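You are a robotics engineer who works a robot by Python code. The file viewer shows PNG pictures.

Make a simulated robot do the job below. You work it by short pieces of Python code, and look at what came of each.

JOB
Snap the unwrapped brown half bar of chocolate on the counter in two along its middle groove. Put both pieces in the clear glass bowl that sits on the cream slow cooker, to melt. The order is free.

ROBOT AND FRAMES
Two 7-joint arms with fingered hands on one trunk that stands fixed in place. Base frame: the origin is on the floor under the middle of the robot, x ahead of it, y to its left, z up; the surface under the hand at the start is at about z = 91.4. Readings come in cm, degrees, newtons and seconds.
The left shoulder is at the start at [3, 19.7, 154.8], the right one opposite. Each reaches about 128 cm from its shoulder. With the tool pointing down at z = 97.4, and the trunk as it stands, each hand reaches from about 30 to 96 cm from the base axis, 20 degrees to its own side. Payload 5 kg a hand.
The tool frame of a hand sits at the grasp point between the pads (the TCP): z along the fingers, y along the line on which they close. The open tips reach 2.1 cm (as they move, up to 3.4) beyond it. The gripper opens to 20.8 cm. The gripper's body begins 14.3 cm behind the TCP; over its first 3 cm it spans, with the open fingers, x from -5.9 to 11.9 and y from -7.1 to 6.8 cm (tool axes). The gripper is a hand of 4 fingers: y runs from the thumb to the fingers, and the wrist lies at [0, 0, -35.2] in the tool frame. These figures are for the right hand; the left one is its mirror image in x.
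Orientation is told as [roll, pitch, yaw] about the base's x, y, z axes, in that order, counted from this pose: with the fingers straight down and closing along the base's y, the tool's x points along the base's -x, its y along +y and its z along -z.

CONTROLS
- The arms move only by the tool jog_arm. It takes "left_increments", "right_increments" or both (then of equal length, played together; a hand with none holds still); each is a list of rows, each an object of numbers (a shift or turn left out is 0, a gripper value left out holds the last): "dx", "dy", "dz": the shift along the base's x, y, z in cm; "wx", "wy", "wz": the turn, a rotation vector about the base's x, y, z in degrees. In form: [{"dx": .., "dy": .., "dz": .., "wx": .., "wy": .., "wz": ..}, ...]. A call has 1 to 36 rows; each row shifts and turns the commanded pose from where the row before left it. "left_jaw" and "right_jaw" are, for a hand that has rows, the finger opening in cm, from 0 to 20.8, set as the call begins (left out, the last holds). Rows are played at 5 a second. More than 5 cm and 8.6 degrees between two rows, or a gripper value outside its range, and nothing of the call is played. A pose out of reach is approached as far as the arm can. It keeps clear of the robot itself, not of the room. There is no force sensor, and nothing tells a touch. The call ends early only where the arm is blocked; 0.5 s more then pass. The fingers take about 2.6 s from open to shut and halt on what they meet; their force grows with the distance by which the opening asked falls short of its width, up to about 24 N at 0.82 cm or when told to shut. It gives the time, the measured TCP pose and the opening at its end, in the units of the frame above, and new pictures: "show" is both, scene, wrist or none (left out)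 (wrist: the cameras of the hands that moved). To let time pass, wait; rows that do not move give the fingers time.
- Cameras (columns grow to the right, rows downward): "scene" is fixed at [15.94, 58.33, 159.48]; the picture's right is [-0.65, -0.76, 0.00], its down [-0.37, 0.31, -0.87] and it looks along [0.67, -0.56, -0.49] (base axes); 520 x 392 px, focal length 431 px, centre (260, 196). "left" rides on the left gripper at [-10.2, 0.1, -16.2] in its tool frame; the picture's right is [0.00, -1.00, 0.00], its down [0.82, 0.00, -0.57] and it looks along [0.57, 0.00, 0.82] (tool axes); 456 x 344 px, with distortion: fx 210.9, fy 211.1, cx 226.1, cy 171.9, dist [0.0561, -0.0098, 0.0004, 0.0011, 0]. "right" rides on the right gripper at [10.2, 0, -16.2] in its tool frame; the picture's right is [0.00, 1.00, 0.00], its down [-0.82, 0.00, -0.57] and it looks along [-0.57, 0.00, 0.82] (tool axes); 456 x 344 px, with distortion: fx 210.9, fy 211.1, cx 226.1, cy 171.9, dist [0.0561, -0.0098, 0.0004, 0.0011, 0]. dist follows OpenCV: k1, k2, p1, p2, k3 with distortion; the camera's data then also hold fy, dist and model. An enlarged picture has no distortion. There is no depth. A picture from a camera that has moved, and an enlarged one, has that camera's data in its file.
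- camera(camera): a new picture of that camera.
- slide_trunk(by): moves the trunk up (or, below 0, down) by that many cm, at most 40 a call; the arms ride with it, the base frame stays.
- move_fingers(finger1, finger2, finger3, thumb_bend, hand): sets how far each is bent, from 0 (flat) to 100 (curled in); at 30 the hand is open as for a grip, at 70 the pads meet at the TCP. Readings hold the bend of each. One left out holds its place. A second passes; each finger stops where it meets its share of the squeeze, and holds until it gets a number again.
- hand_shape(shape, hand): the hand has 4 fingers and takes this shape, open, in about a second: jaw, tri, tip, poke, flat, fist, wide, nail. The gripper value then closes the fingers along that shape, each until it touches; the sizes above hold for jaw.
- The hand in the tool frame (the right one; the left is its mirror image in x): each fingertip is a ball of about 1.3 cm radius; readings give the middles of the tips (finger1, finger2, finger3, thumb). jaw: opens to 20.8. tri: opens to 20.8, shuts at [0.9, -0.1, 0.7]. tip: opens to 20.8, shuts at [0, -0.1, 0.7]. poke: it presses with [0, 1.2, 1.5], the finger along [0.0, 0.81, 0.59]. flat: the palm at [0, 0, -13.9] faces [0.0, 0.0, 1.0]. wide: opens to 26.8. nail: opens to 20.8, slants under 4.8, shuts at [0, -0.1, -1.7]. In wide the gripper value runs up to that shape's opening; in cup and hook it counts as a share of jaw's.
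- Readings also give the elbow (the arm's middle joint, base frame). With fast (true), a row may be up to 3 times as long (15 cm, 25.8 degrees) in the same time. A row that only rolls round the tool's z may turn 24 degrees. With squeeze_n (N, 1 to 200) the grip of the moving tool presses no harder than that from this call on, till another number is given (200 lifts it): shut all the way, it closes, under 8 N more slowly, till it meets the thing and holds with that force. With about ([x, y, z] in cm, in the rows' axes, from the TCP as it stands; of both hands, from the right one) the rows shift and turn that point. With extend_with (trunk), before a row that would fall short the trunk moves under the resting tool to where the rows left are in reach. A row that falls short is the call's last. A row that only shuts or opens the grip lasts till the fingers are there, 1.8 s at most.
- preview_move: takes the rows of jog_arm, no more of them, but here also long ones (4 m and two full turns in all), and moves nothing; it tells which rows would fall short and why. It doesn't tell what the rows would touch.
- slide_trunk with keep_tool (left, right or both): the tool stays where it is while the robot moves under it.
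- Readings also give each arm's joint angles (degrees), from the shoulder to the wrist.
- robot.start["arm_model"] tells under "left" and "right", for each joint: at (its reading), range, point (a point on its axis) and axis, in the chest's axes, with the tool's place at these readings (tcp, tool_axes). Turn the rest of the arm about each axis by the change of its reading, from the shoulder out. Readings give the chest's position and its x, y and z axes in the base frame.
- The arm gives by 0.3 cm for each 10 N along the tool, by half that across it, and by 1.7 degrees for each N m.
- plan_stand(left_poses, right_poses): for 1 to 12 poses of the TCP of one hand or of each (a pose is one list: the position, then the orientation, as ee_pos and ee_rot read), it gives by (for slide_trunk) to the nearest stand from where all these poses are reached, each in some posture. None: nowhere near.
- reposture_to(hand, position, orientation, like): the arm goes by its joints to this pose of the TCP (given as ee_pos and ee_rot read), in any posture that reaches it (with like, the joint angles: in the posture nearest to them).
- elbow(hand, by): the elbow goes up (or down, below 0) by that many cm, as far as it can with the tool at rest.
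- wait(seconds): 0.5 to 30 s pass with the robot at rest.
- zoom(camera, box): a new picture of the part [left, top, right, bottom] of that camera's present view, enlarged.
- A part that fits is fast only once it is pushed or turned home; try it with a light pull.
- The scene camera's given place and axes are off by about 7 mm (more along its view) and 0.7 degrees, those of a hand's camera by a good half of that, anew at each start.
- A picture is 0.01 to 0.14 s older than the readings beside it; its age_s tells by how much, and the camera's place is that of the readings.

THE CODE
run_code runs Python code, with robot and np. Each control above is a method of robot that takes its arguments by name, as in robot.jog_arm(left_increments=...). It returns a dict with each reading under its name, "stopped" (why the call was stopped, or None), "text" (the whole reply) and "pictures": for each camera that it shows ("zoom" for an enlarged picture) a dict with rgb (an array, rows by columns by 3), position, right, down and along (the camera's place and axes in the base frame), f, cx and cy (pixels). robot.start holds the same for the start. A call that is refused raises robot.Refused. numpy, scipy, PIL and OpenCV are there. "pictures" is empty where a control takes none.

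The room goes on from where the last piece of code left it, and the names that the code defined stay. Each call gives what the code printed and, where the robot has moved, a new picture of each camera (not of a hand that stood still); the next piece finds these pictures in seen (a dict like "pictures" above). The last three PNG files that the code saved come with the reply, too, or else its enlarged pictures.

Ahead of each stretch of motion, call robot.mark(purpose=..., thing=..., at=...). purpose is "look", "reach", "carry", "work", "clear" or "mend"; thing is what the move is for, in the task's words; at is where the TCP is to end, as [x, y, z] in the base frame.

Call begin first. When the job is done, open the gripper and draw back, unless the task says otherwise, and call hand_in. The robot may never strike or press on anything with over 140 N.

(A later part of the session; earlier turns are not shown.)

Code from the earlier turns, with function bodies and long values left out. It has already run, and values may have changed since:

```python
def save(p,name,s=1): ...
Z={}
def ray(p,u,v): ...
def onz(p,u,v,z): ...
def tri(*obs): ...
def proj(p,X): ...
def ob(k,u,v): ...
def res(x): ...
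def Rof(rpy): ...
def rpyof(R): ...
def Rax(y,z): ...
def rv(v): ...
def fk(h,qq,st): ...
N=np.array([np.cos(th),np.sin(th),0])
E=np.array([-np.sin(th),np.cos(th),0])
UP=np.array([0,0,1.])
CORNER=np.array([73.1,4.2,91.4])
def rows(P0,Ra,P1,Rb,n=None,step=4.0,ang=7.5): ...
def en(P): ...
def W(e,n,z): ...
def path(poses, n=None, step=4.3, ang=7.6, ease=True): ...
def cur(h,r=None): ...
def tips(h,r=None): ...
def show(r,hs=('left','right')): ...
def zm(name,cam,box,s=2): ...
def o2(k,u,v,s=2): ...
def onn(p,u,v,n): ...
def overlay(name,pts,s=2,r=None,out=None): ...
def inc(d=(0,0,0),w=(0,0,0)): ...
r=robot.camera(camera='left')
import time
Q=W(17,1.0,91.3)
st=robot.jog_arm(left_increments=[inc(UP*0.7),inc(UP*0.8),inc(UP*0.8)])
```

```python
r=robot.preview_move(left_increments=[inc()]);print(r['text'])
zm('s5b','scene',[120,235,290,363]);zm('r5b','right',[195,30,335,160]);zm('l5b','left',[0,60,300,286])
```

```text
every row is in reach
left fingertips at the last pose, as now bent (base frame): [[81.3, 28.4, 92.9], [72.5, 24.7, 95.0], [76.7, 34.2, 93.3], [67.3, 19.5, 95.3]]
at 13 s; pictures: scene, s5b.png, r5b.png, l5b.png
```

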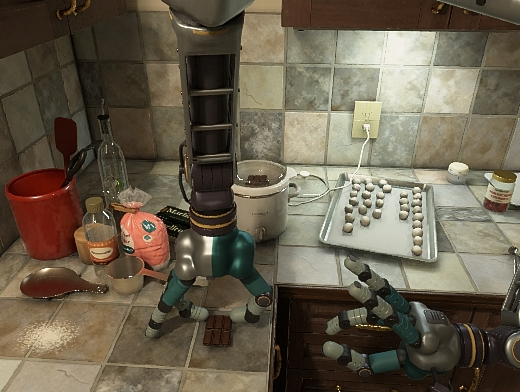

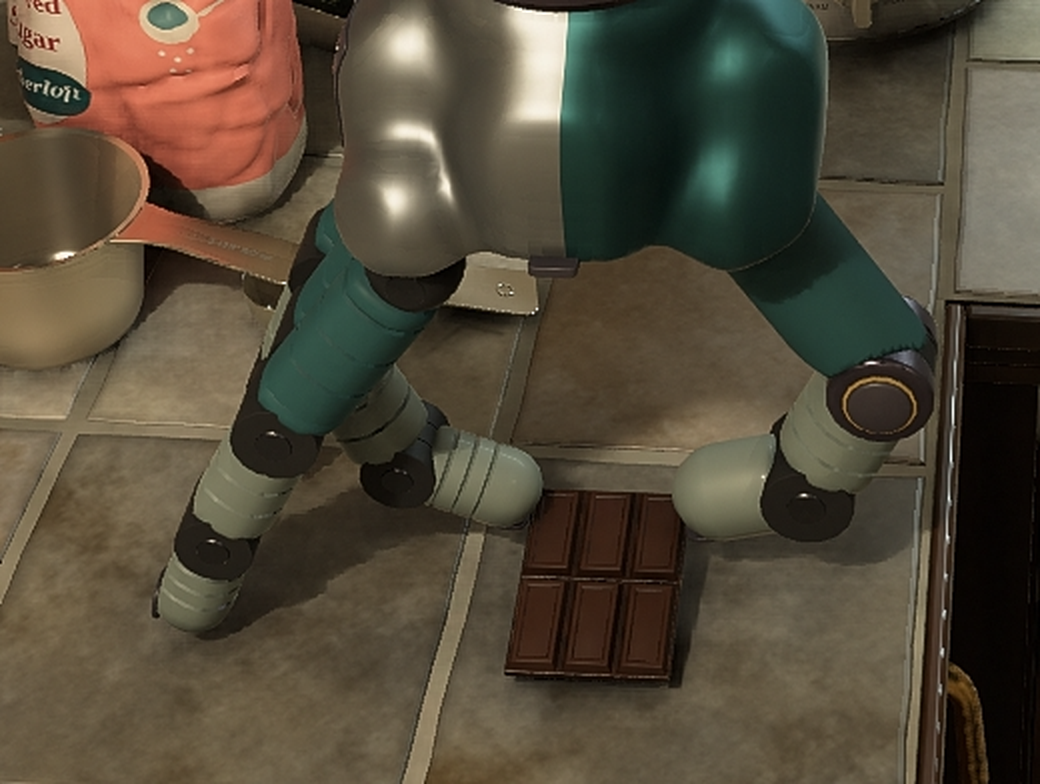

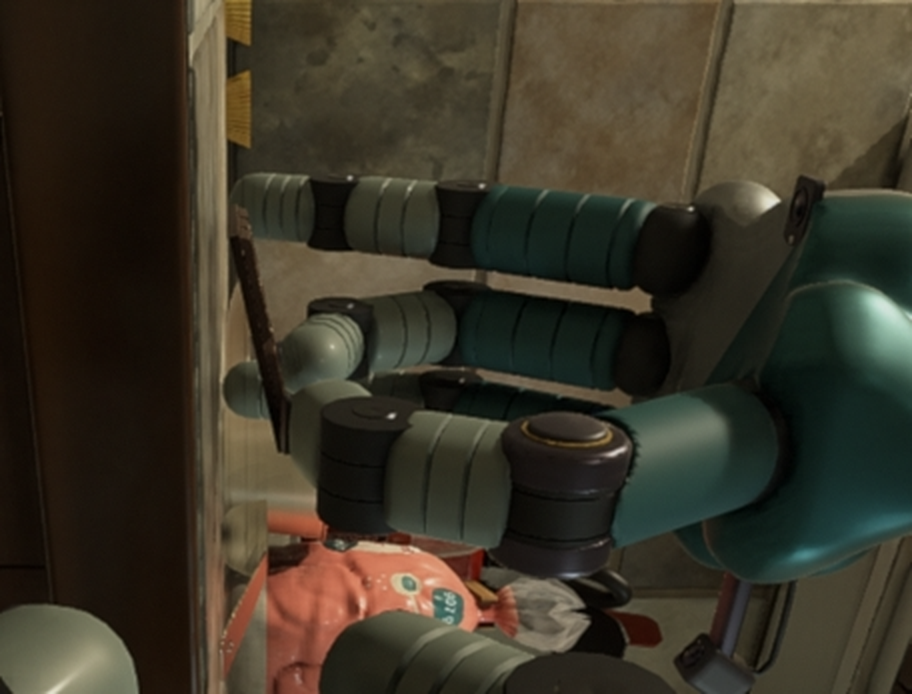

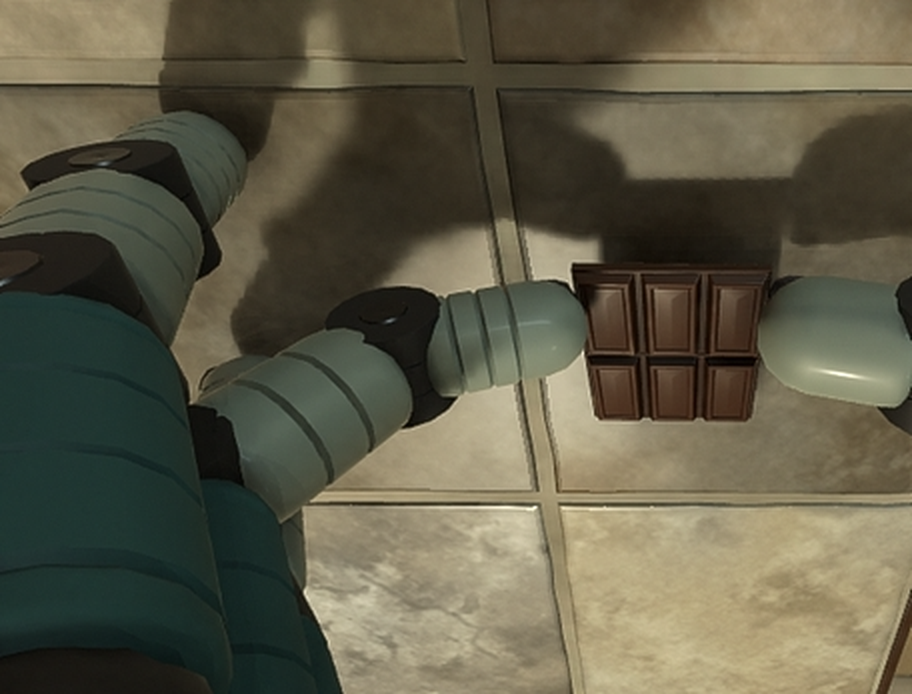

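```python
robot.mark(purpose='mend',thing='half bar of chocolate',at=[float(x) for x in st['left_ee_pos']])
st=robot.move_fingers(finger1=0,finger3=0,hand='left')
show(st,['left']);print([en(t) for t in tips('left')])
time.sleep(0.4)
zm('l6','left',[168,125,288,215]);zm('r6','right',[205,70,285,140]);zm('s6','scene',[120,235,290,363])
```

```text
t 13.8 stopped None
left [69.87, 21.99, 93.43] [14.77 10.42 93.43] [-0.1, 0.2, -44.6] w 16.3 bend [18.0, 66.0, 13.0, 52.0] 
  tips [[-3.67, 13.71, -0.02], [0.03, 3.58, -1.43], [3.71, 14.28, -0.24], [0.05, -3.74, -1.78]] 
  q [8.5, 66.3, -1.3, 89.7, -43.5, 27.7, 75.8] elbow [48.02, 31.24, 166.93]
[array([11.08, 24.13, 93.41]), array([14.79, 14.01, 94.85]), array([18.46, 24.71, 93.66]), array([14.82,  6.69, 95.22])]
at 14 s; pictures: scene, left, l6.png, r6.png, s6.png
```

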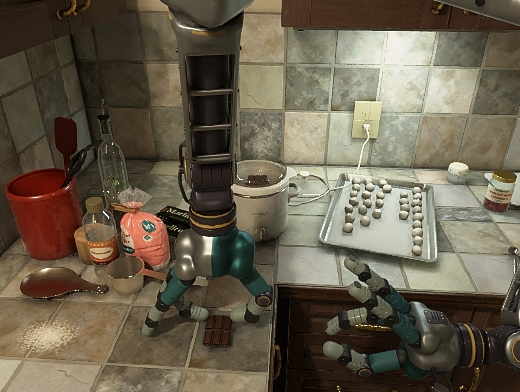

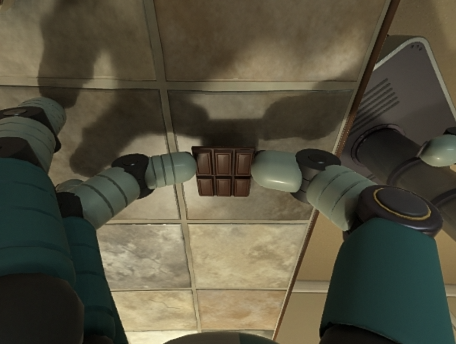

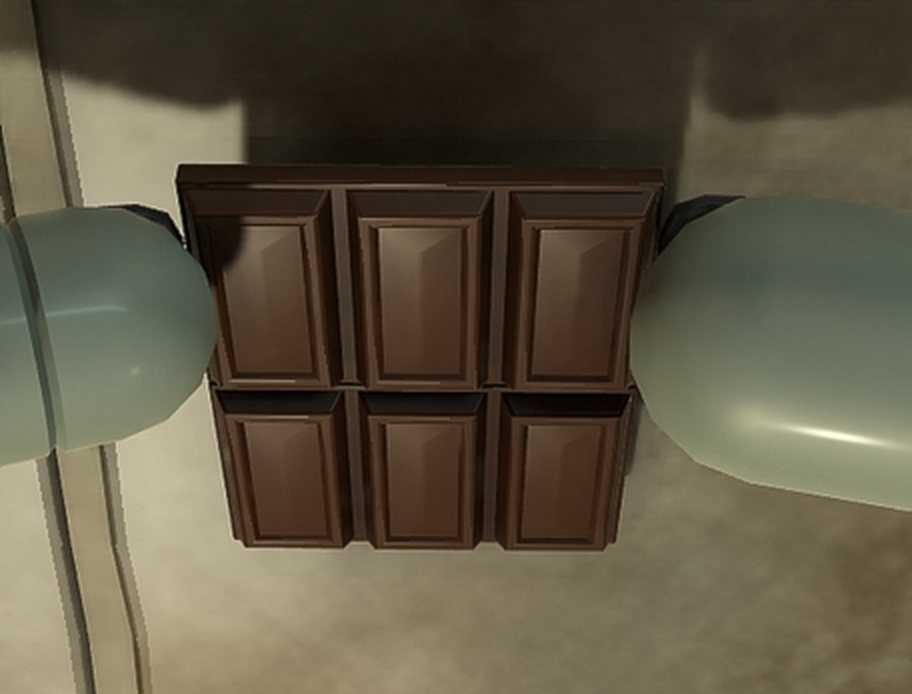

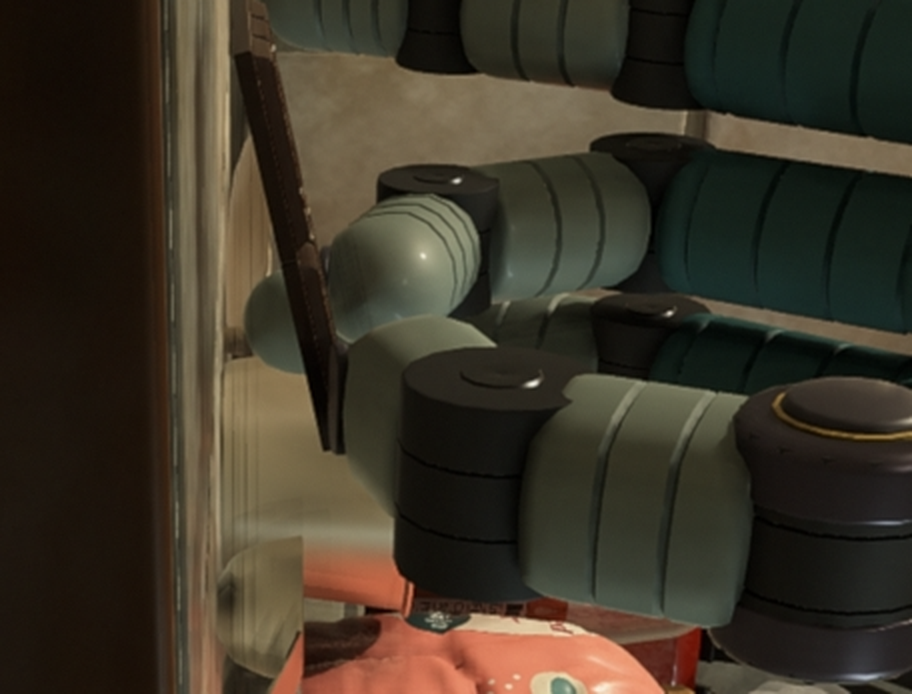

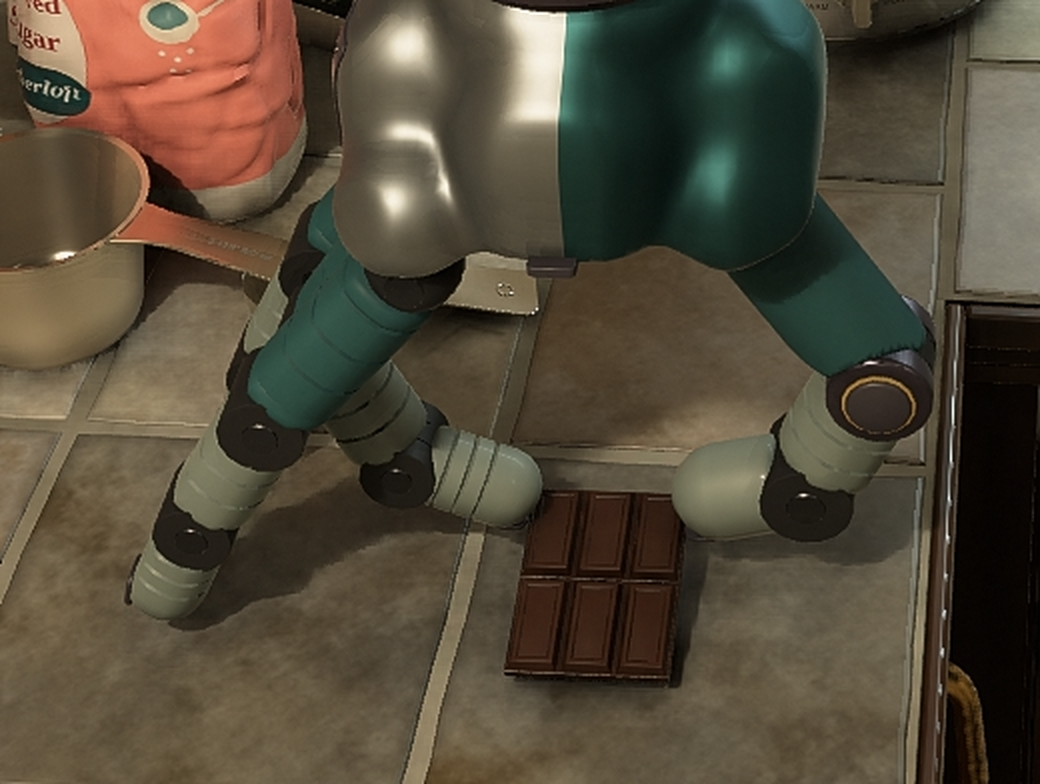

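```python
robot.mark(purpose='carry',thing='half bar of chocolate',at=[float(x) for x in W(16.5,1.45,91.3)])
RL2=Rof([0,0,45.5])
P0,Ra=cur('left')
lr=path([(P0,Ra),(W(15.8,8.0,93.4),Rof([0,0,10])),(W(16.5,6.0,92.3),RL2)],ang=7.4)
print(len(lr));print(robot.preview_move(left_increments=lr)['text'])
st=robot.jog_arm(left_increments=lr)
show(st,['left']);print([en(t) for t in tips('left')])
time.sleep(0.4)
zm('l7','left',[148,125,308,245]);zm('r7','right',[205,80,285,150]);zm('s7','scene',[200,300,300,375])
```

```text
15
every row is in reach
left fingertips at the last pose, as now bent (base frame): [[58.4, 32.4, 92.4], [63.0, 22.7, 93.9], [52.8, 27.5, 92.7], [68.2, 17.6, 94.2]]
t 17.2 stopped None
left [65.54, 20.08, 92.43] [16.52  6.03 92.43] [0.0, -0.1, 45.3] w 16.44 bend [17.0, 66.0, 13.0, 52.0] 
  tips [[-3.7, 13.85, -0.1], [0.03, 3.58, -1.43], [3.66, 14.43, -0.44], [0.05, -3.55, -1.84]] 
  q [-5.9, 67.9, -19.1, 96.8, -9.1, 15.9, 142.7] elbow [48.85, 21.45, 169.45]
[array([30.36,  9.78, 92.54]), array([20.1 ,  6.01, 93.86]), array([30.97,  2.42, 92.86]), array([12.97,  5.96, 94.27])]
at 17 s; pictures: scene, left, l7.png, r7.png, s7.png
```

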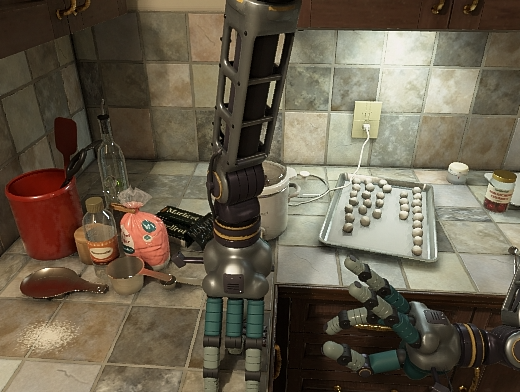

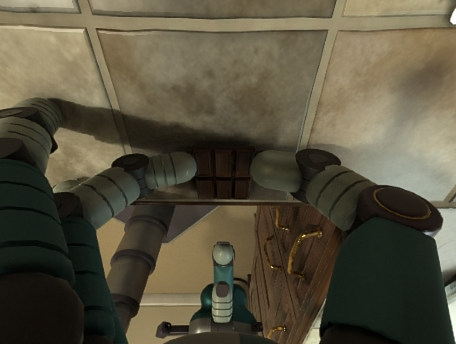

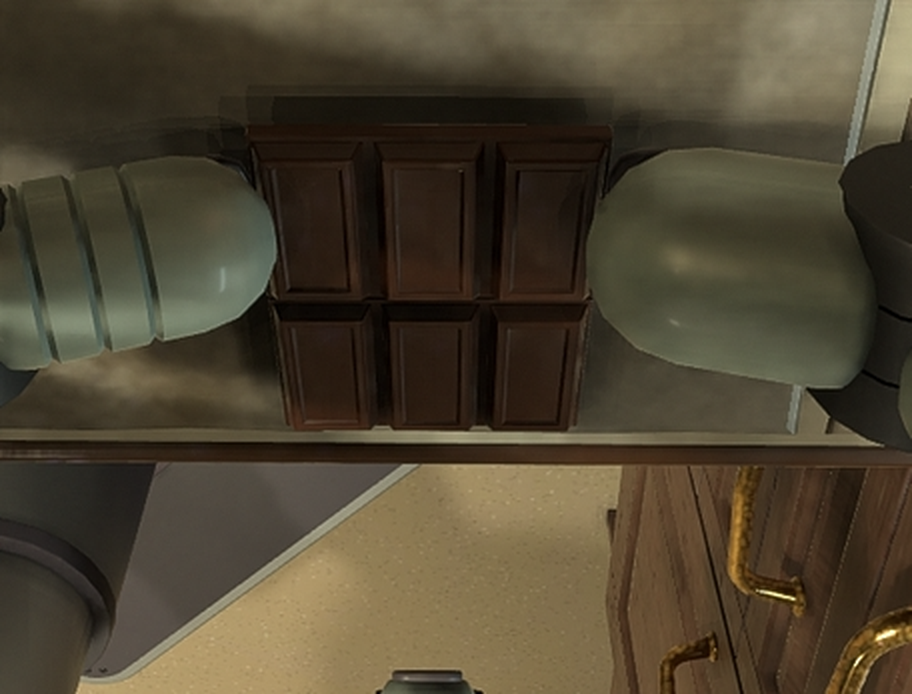

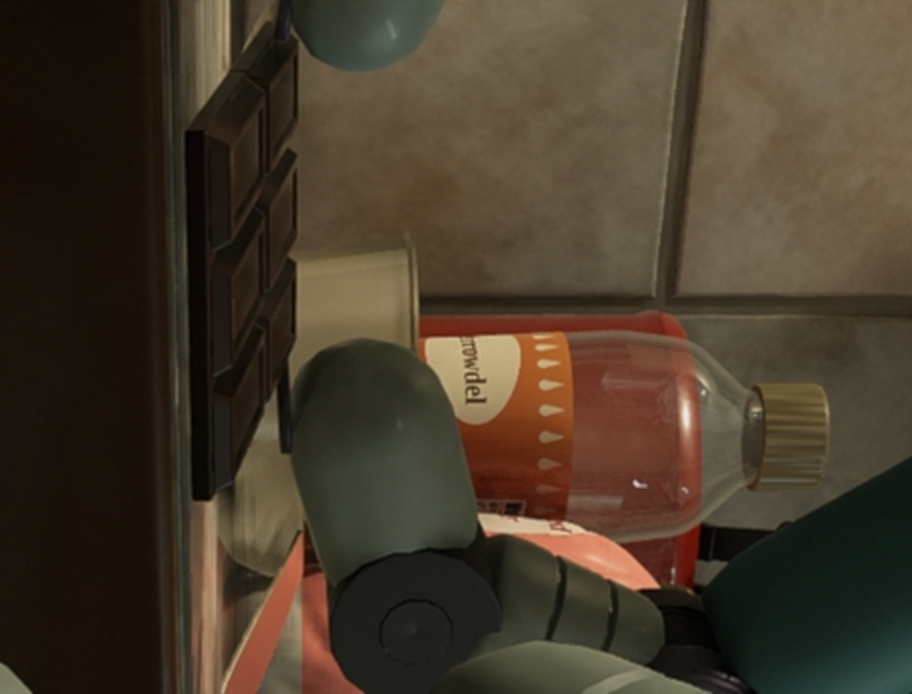

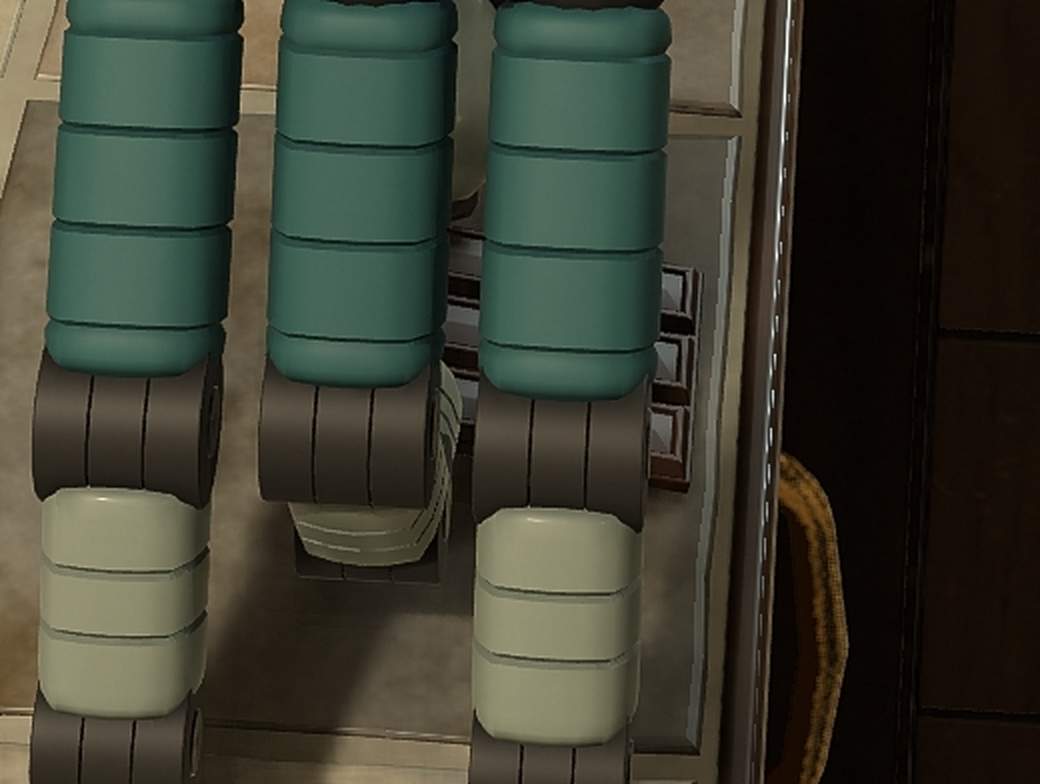

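```python
robot.mark(purpose='mend',thing='half bar of chocolate',at=[float(x) for x in st['left_ee_pos']])
for i in range(3):
    st=robot.move_fingers(finger1=0,finger3=0,hand='left')
    print(st['time_s'],st['left_bend'],st['left_fingertips'])
    if max(st['left_bend'][0],st['left_bend'][2])<=2: break
show(st,['left']);print([en(t) for t in tips('left')])
time.sleep(0.4)
zm('l8','left',[148,125,308,245]);zm('r8','right',[205,60,305,150]);zm('s8','scene',[200,300,300,375])
```

```text
18.2 [8.0, 66.0, 7.0, 52.0] [[-3.63, 15.16, -0.9], [0.03, 3.58, -1.43], [3.63, 15.19, -0.92], [0.05, -3.55, -1.84]]
19.1 [5.0, 66.0, 7.0, 52.0] [[-3.8, 15.56, -1.21], [0.03, 3.58, -1.43], [3.63, 15.19, -0.92], [0.05, -3.55, -1.84]]
20.0 [4.0, 66.0, 7.0, 52.0] [[-3.68, 15.75, -1.36], [0.03, 3.58, -1.43], [3.63, 15.19, -0.92], [0.05, -3.55, -1.84]]
t 20.0 stopped None
left [65.55, 20.12, 92.46] [16.54  6.06 92.46] [0.1, 0.0, 45.6] w 18.21 bend [4.0, 66.0, 7.0, 52.0] 
  tips [[-3.68, 15.75, -1.36], [0.03, 3.58, -1.43], [3.63, 15.19, -0.92], [0.05, -3.55, -1.84]] 
  q [-6.0, 67.9, -19.1, 96.7, -8.9, 16.0, 142.9] elbow [48.85, 21.45, 169.45]
[array([32.3 ,  9.72, 93.85]), array([20.12,  6.03, 93.9 ]), array([31.73,  2.41, 93.41]), array([12.99,  6.02, 94.29])]
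at 20 s; pictures: scene, left, l8.png, r8.png, s8.png
```

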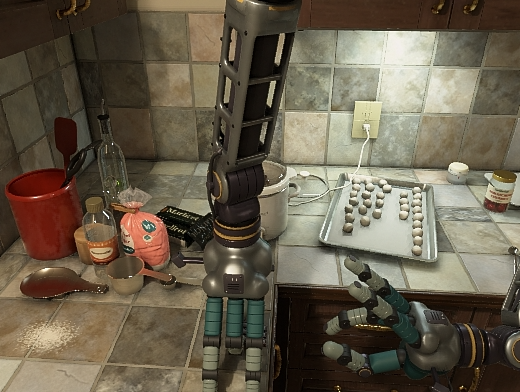

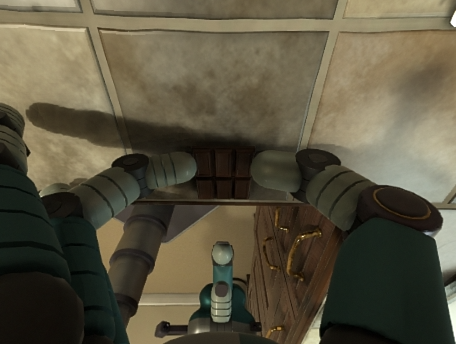

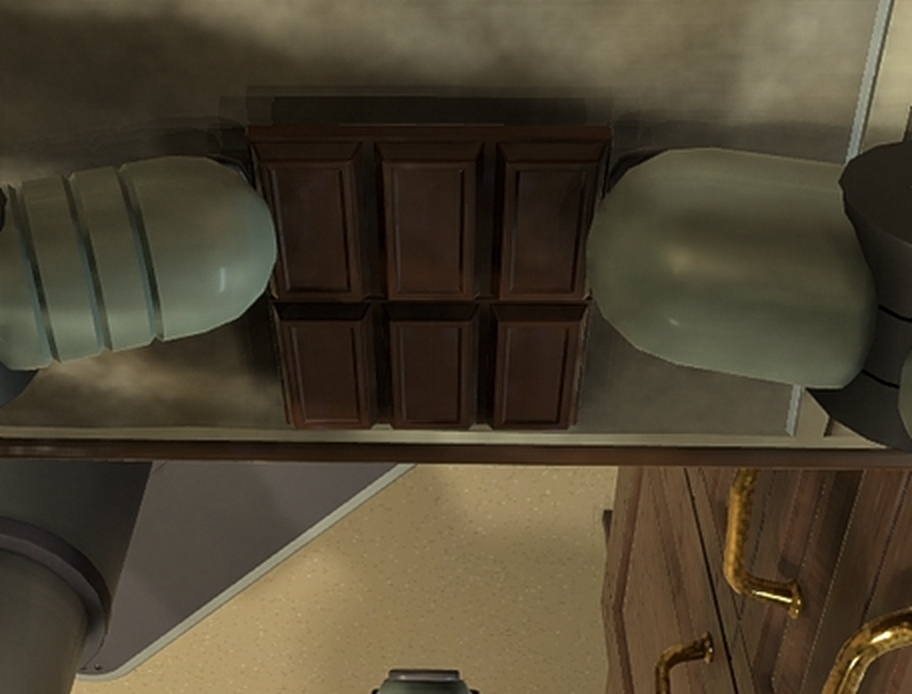

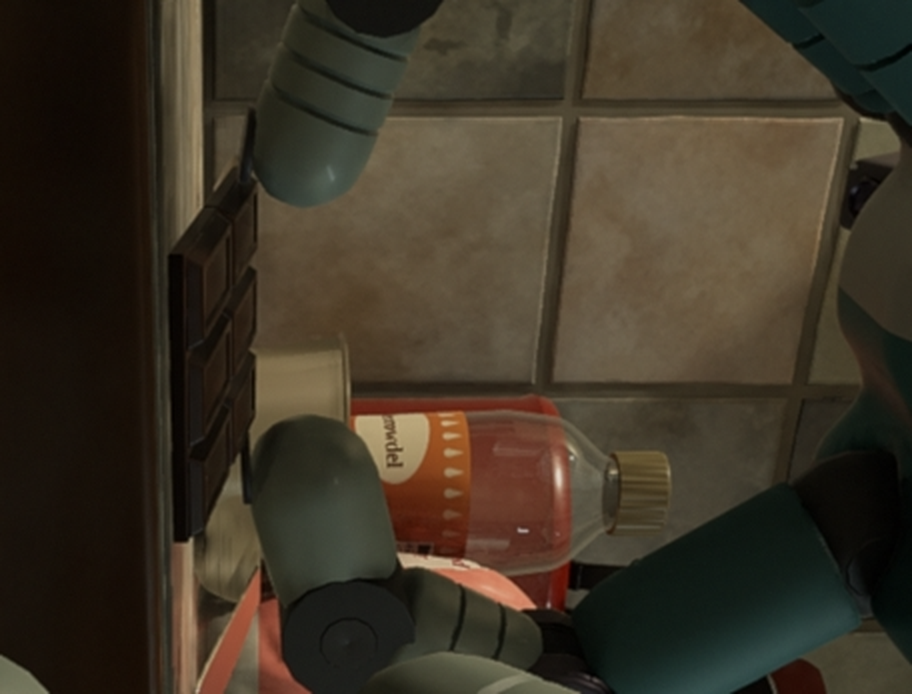

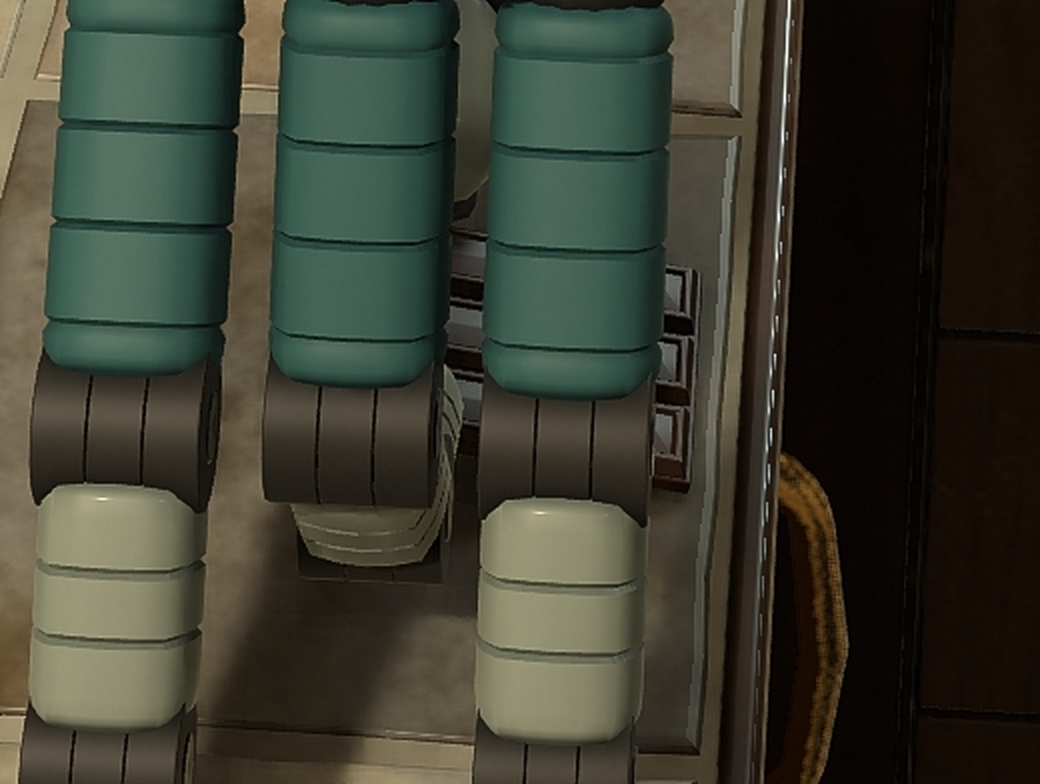

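```python
robot.mark(purpose='carry',thing='half bar of chocolate',at=[float(x) for x in W(16.5,1.3,91.3)])
lr=[inc(-UP*0.45),inc(-UP*0.35-N*0.4),inc(-N*0.9-UP*0.05),inc(-N*1.2),inc(-N*1.2),inc(-N*0.7-UP*0.05),inc(-N*0.3-UP*0.15),inc(-UP*0.15)]
st=robot.jog_arm(left_increments=lr)
show(st,['left']);print([en(t) for t in tips('left')])
time.sleep(0.4)
zm('l9','left',[148,125,308,245]);zm('r9','right',[205,90,305,180]);zm('s9','scene',[225,305,305,365])
```

```text
t 21.8 stopped None
left [62.3, 16.69, 91.4] [16.46  1.34 91.4 ] [0.1, -0.2, 45.6] w 18.22 bend [4.0, 66.0, 6.0, 52.0] 
  tips [[-3.68, 15.75, -1.36], [0.06, 3.6, -1.6], [3.76, 15.33, -0.95], [0.05, -3.55, -1.84]] 
  q [-9.9, 69.3, -20.2, 101.1, -7.0, 11.5, 144.9] elbow [48.83, 18.3, 169.7]
[array([32.21,  4.99, 92.8 ]), array([20.05,  1.27, 93.01]), array([31.78, -2.45, 92.36]), array([12.9 ,  1.29, 93.23])]
at 22 s; pictures: scene, left, l9.png, r9.png, s9.png
```

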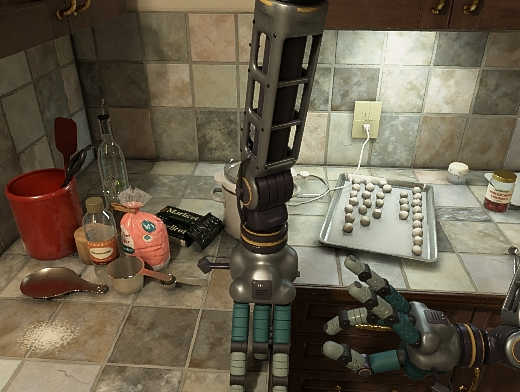

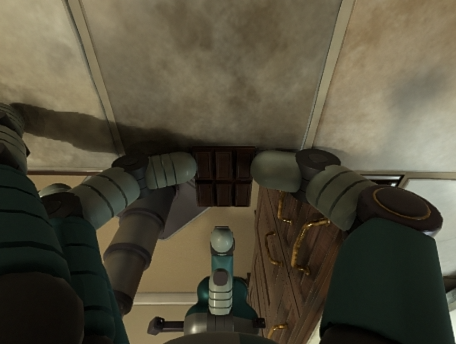

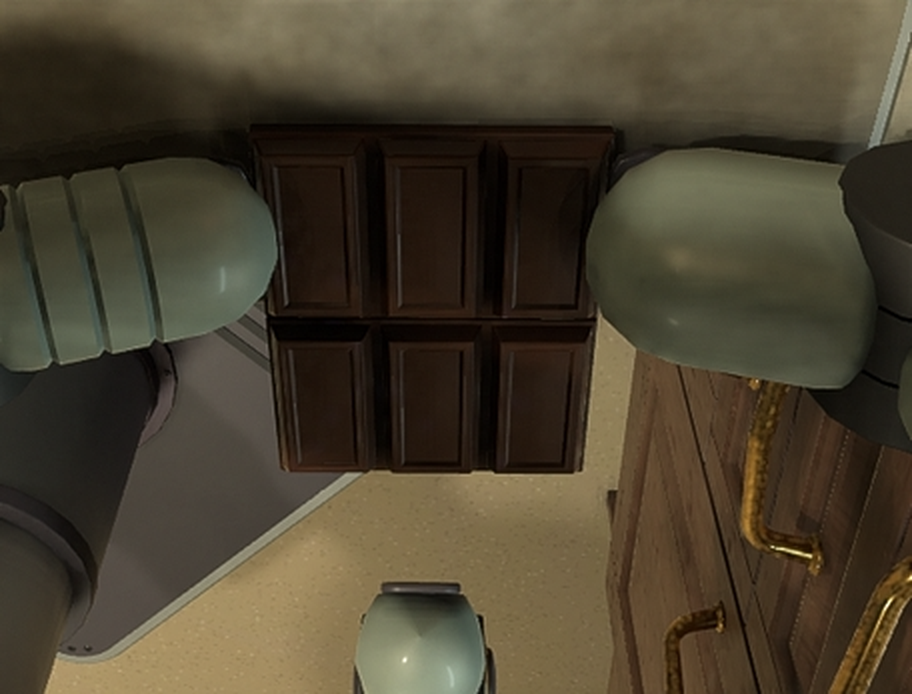

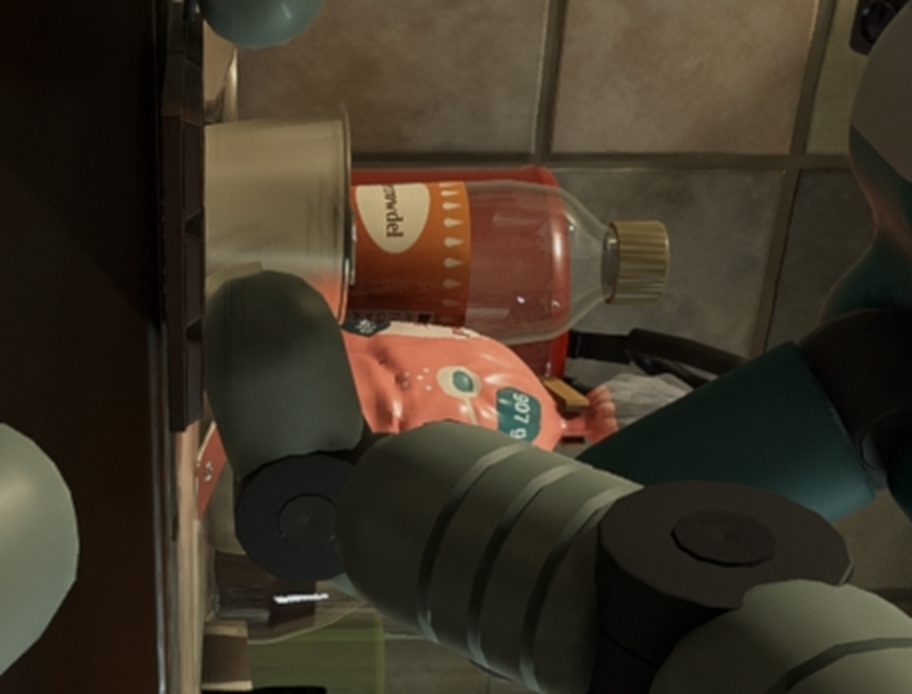

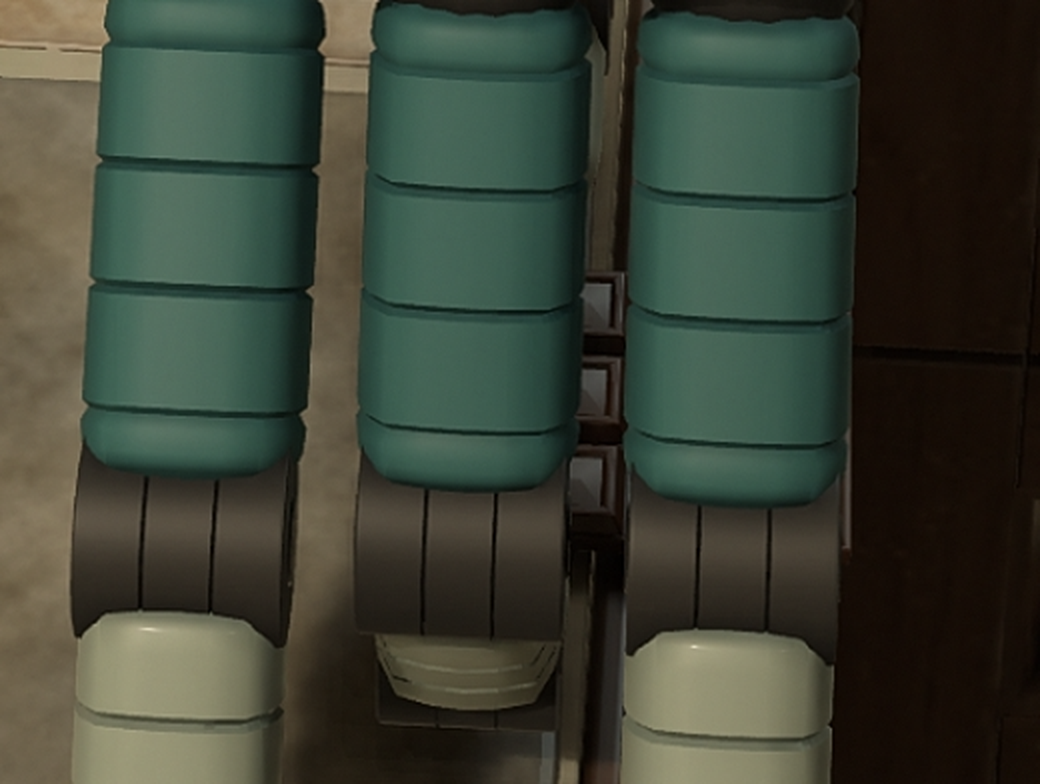

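```python
def Rtilt(a): return Rax(UP,N*np.cos(np.radians(a))+UP*np.sin(np.radians(a)))
PB=W(16.55,-4.05,91.65)
robot.mark(purpose='reach',thing='half bar of chocolate',at=[float(x) for x in PB])
rr=path([cur('right'),(W(16.55,-7.5,91.65),Rtilt(6)),(PB,Rtilt(6))],step=1.8,ang=3)
lr=[inc(-UP*0.35/len(rr)) for _ in rr]
print(len(rr));pv=robot.preview_move(left_increments=lr,right_increments=rr);print(pv['text'])
if 'every row is in reach' in pv['text']:
    st=robot.jog_arm(left_increments=lr,right_increments=rr,right_jaw=2.3)
    show(st);print([en(t) for t in tips('left')],[en(t) for t in tips('right')])
    time.sleep(0.4)
    zm('l10','left',[148,125,308,245]);zm('r10','right',[160,90,300,196]);zm('s10','scene',[225,280,365,385])
```

```text
8
every row is in reach
left fingertips at the last pose, as now bent (base frame): [[53.7, 30.4, 92.3], [59.7, 19.3, 92.5], [48.8, 24.8, 91.9], [64.9, 14.3, 92.7]]
right fingertips at the last pose, as now bent (base frame): [[53.3, 12.9, 107.7], [58.8, 13.3, 94.4], [58.6, 7.7, 107.7], [59.1, 13.6, 88.6]]
t 24.0 stopped None
left [62.31, 16.68, 91.39] [16.44  1.34 91.39] [0.2, -0.1, 45.6] w 18.32 bend [3.0, 66.0, 5.0, 52.0] 
  tips [[-3.68, 15.9, -1.57], [0.06, 3.6, -1.6], [3.73, 15.59, -1.2], [0.03, -3.64, -1.94]] 
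  q [-9.9, 69.6, -20.2, 100.8, -6.8, 11.7, 144.9] elbow [48.81, 18.2, 168.99]
right [58.43, 12.89, 91.51] [16.55 -4.08 91.51] [96.0, 0.4, -44.5] w 2.27 bend [0.0, 66.0, 0.0, 66.0] 
  tips [[3.73, 16.43, -2.04], [0.01, 2.49, 0.82], [-3.73, 16.37, -2.03], [0.01, -2.65, 0.49]] 
  q [46.8, 114.0, 13.9, 84.7, -90.4, -67.7, -32.9] elbow [32.26, -39.88, 122.54]
[array([32.34,  4.99, 93.02]), array([20.04,  1.27, 93.  ]), array([32.02, -2.42, 92.64]), array([12.8 ,  1.31, 93.32])] [array([ 20.17,  -7.83, 107.66]), array([16.55, -3.53, 94.07]), array([ 12.71,  -7.81, 107.55]), array([16.58, -3.32, 88.93])]
at 24 s; pictures: scene, right, l10.png, r10.png, s10.png
```

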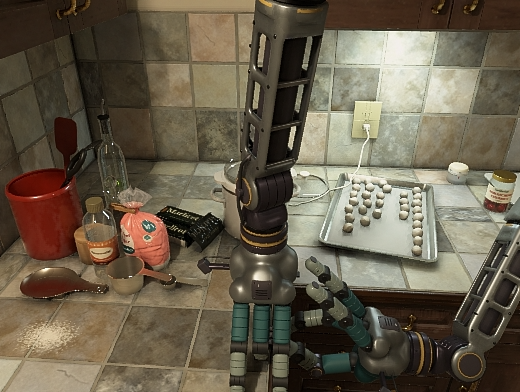

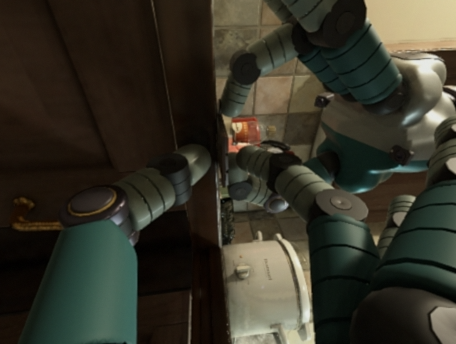

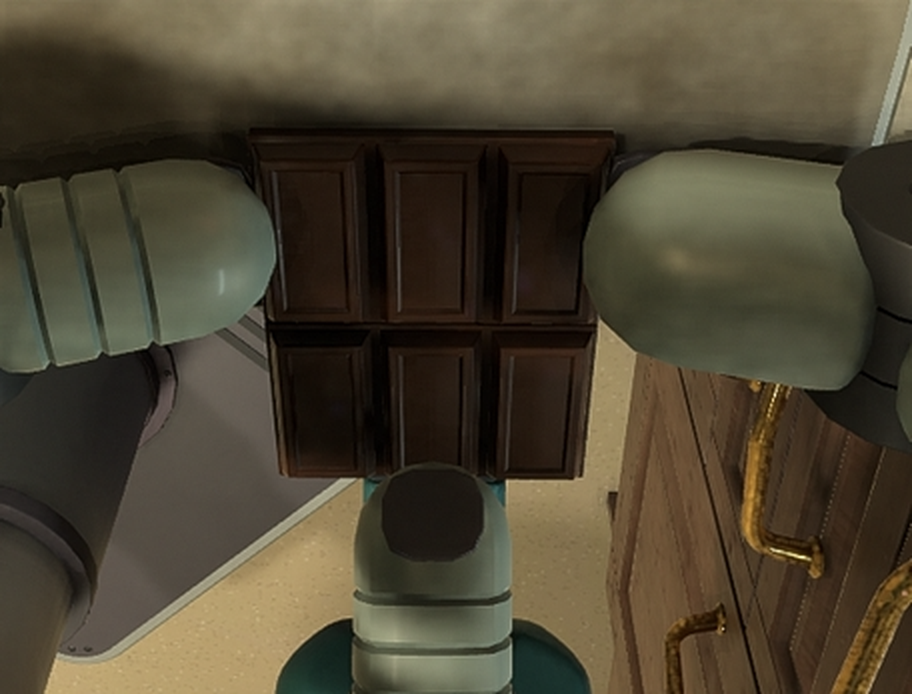

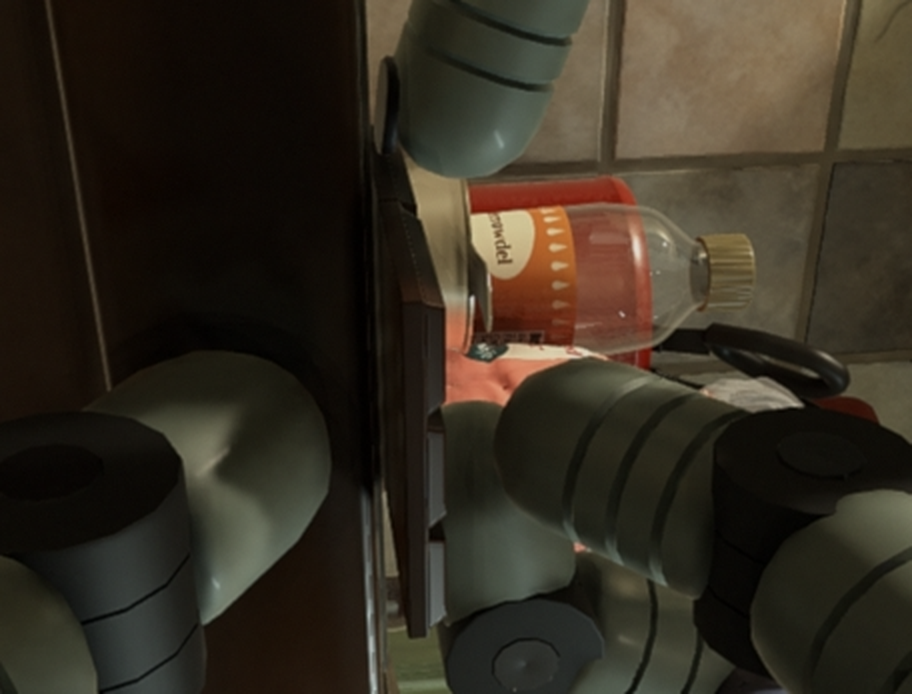

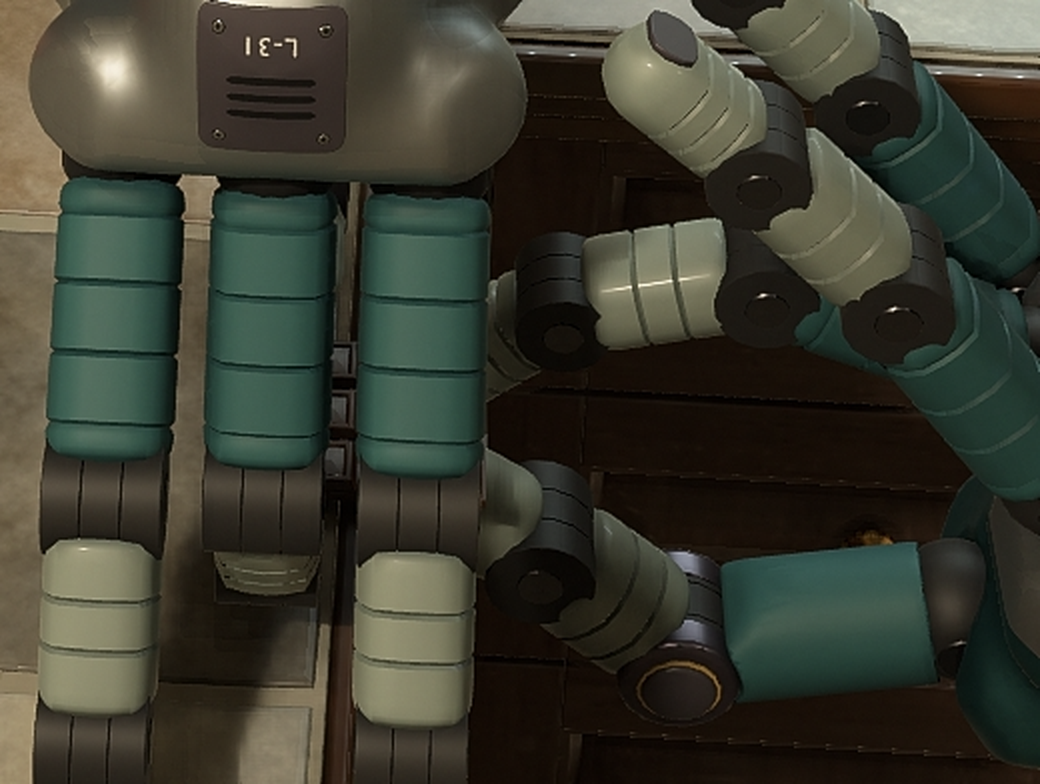

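```python
p=Z['l10']
for nm,uv,z in [('far end',(432,139),91.65),('groove',(432,324),91.65),('end top',(432,478),91.95)]: print(nm,en(onz(*o2('l10',*uv),z)))
# finger ball: tangent ray + radius
o,d=ray(p,433/2,464/2);P=onz(p,433/2,464/2,94.07);sinel=-d[2];print('ball centre n',en(P)[1]-1.3/sinel,en(P))
print('r10 proj tips',[proj(Z['r10'],t)*2 for t in tips('right')[[1,3]]])
def one(p,u,v,e):
    o,d=ray(p,u,v); return o+d*(e-(o-CORNER)@E)/(d@E)
print('bar near side: end',en(one(*o2('r10',415,303),19.25)),'groove',en(one(*o2('r10',392,203),19.25)),'far side end',en(one(*o2('r10',418,637),13.85)))
print('finger',en(one(*o2('r10',575,445),16.55)),'thumb',en(one(*o2('r10',228,462),16.55)))
overlay('r10',tips('right')[[1,3]],r=1.35)
zm('r10b','right',[190,110,260,180])
```

```text
far end [16.72  3.11 91.65]
groove [16.71 -0.32 91.65]
end top [16.69 -3.51 91.95]
ball centre n -2.9416109722226844 [16.66 -1.14 94.07]
r10 proj tips [array([604.67, 439.18]), array([242.11, 452.64])]
bar near side: end [19.25 -4.4  91.32] groove [19.25 -1.05 91.3 ] far side end [13.85 -4.35 91.27]
finger [16.55 -3.63 93.62] thumb [16.55 -3.49 88.73]
at 24 s; pictures: r10o.png, r10b.png
```

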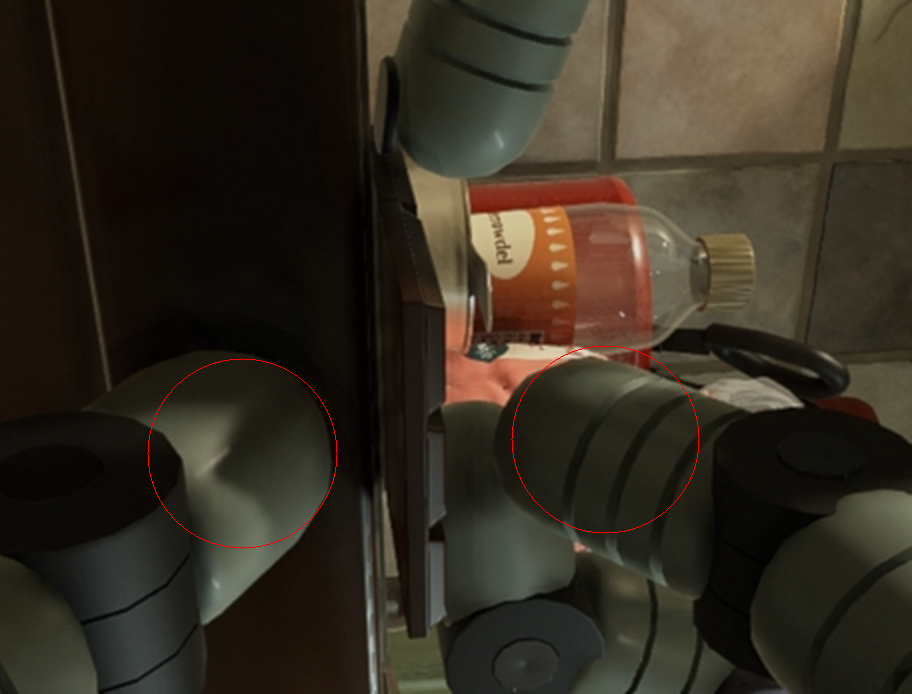

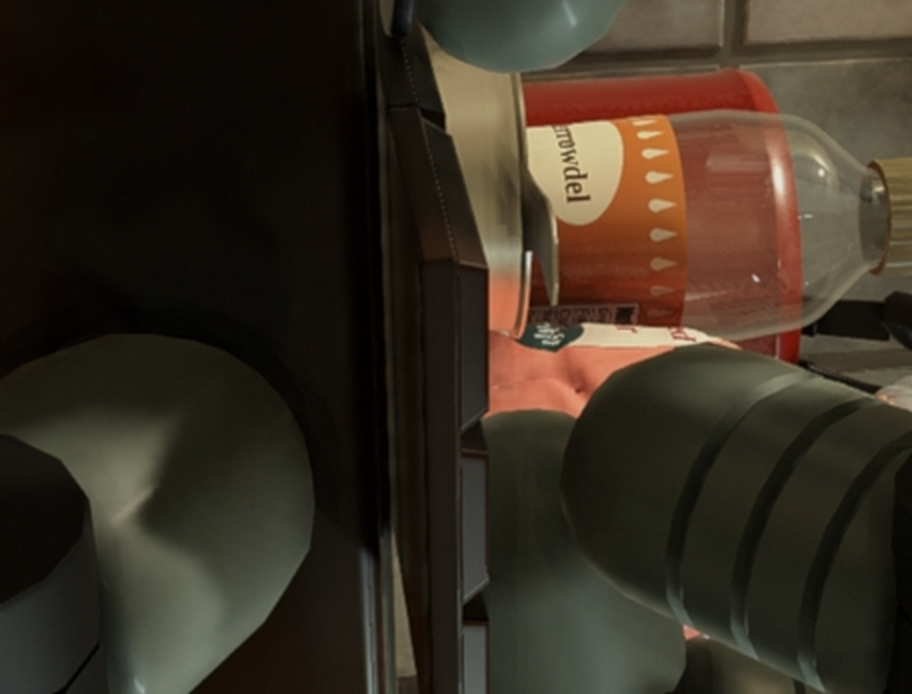

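```python
st=robot.jog_arm(right_increments=[inc(N*0.15+UP*0.08),inc(),inc(),inc()],right_jaw=0,squeeze_n=22)
show(st);print([en(t) for t in tips('left')],[en(t) for t in tips('right')])
time.sleep(0.4)
zm('l11','left',[148,125,308,245]);zm('r11','right',[160,90,300,196]);zm('s11','scene',[225,280,365,385])
```

```text
t 25.4 stopped None
left [62.3, 16.69, 91.39] [16.46  1.34 91.39] [0.2, -0.1, 45.6] w 18.32 bend [3.0, 66.0, 5.0, 52.0] 
  tips [[-3.68, 15.9, -1.57], [0.06, 3.6, -1.6], [3.73, 15.59, -1.2], [0.03, -3.64, -1.94]] 
  q [-9.9, 69.6, -20.2, 100.8, -6.8, 11.7, 144.8] elbow [48.78, 18.08, 169.16]
right [58.6, 13.01, 91.57] [16.52 -3.88 91.57] [95.9, 0.4, -44.5] w 0.25 bend [2.0, 70.0, 2.0, 69.0] 
  tips [[3.67, 16.07, -1.78], [0.05, 1.31, 0.83], [-3.69, 16.07, -1.69], [-0.06, -1.57, 0.46]] 
  q [46.7, 114.0, 14.1, 85.0, -90.1, -67.5, -33.2] elbow [32.37, -39.71, 122.84]
[array([32.36,  4.99, 93.02]), array([20.05,  1.27, 93.  ]), array([32.04, -2.42, 92.64]), array([12.81,  1.31, 93.32])] [array([ 20.08,  -7.3 , 107.4 ]), array([16.56, -3.19, 92.96]), array([ 12.72,  -7.21, 107.36]), array([16.47, -3.26, 90.06])]
at 25 s; pictures: scene, right, l11.png, r11.png, s11.png
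```

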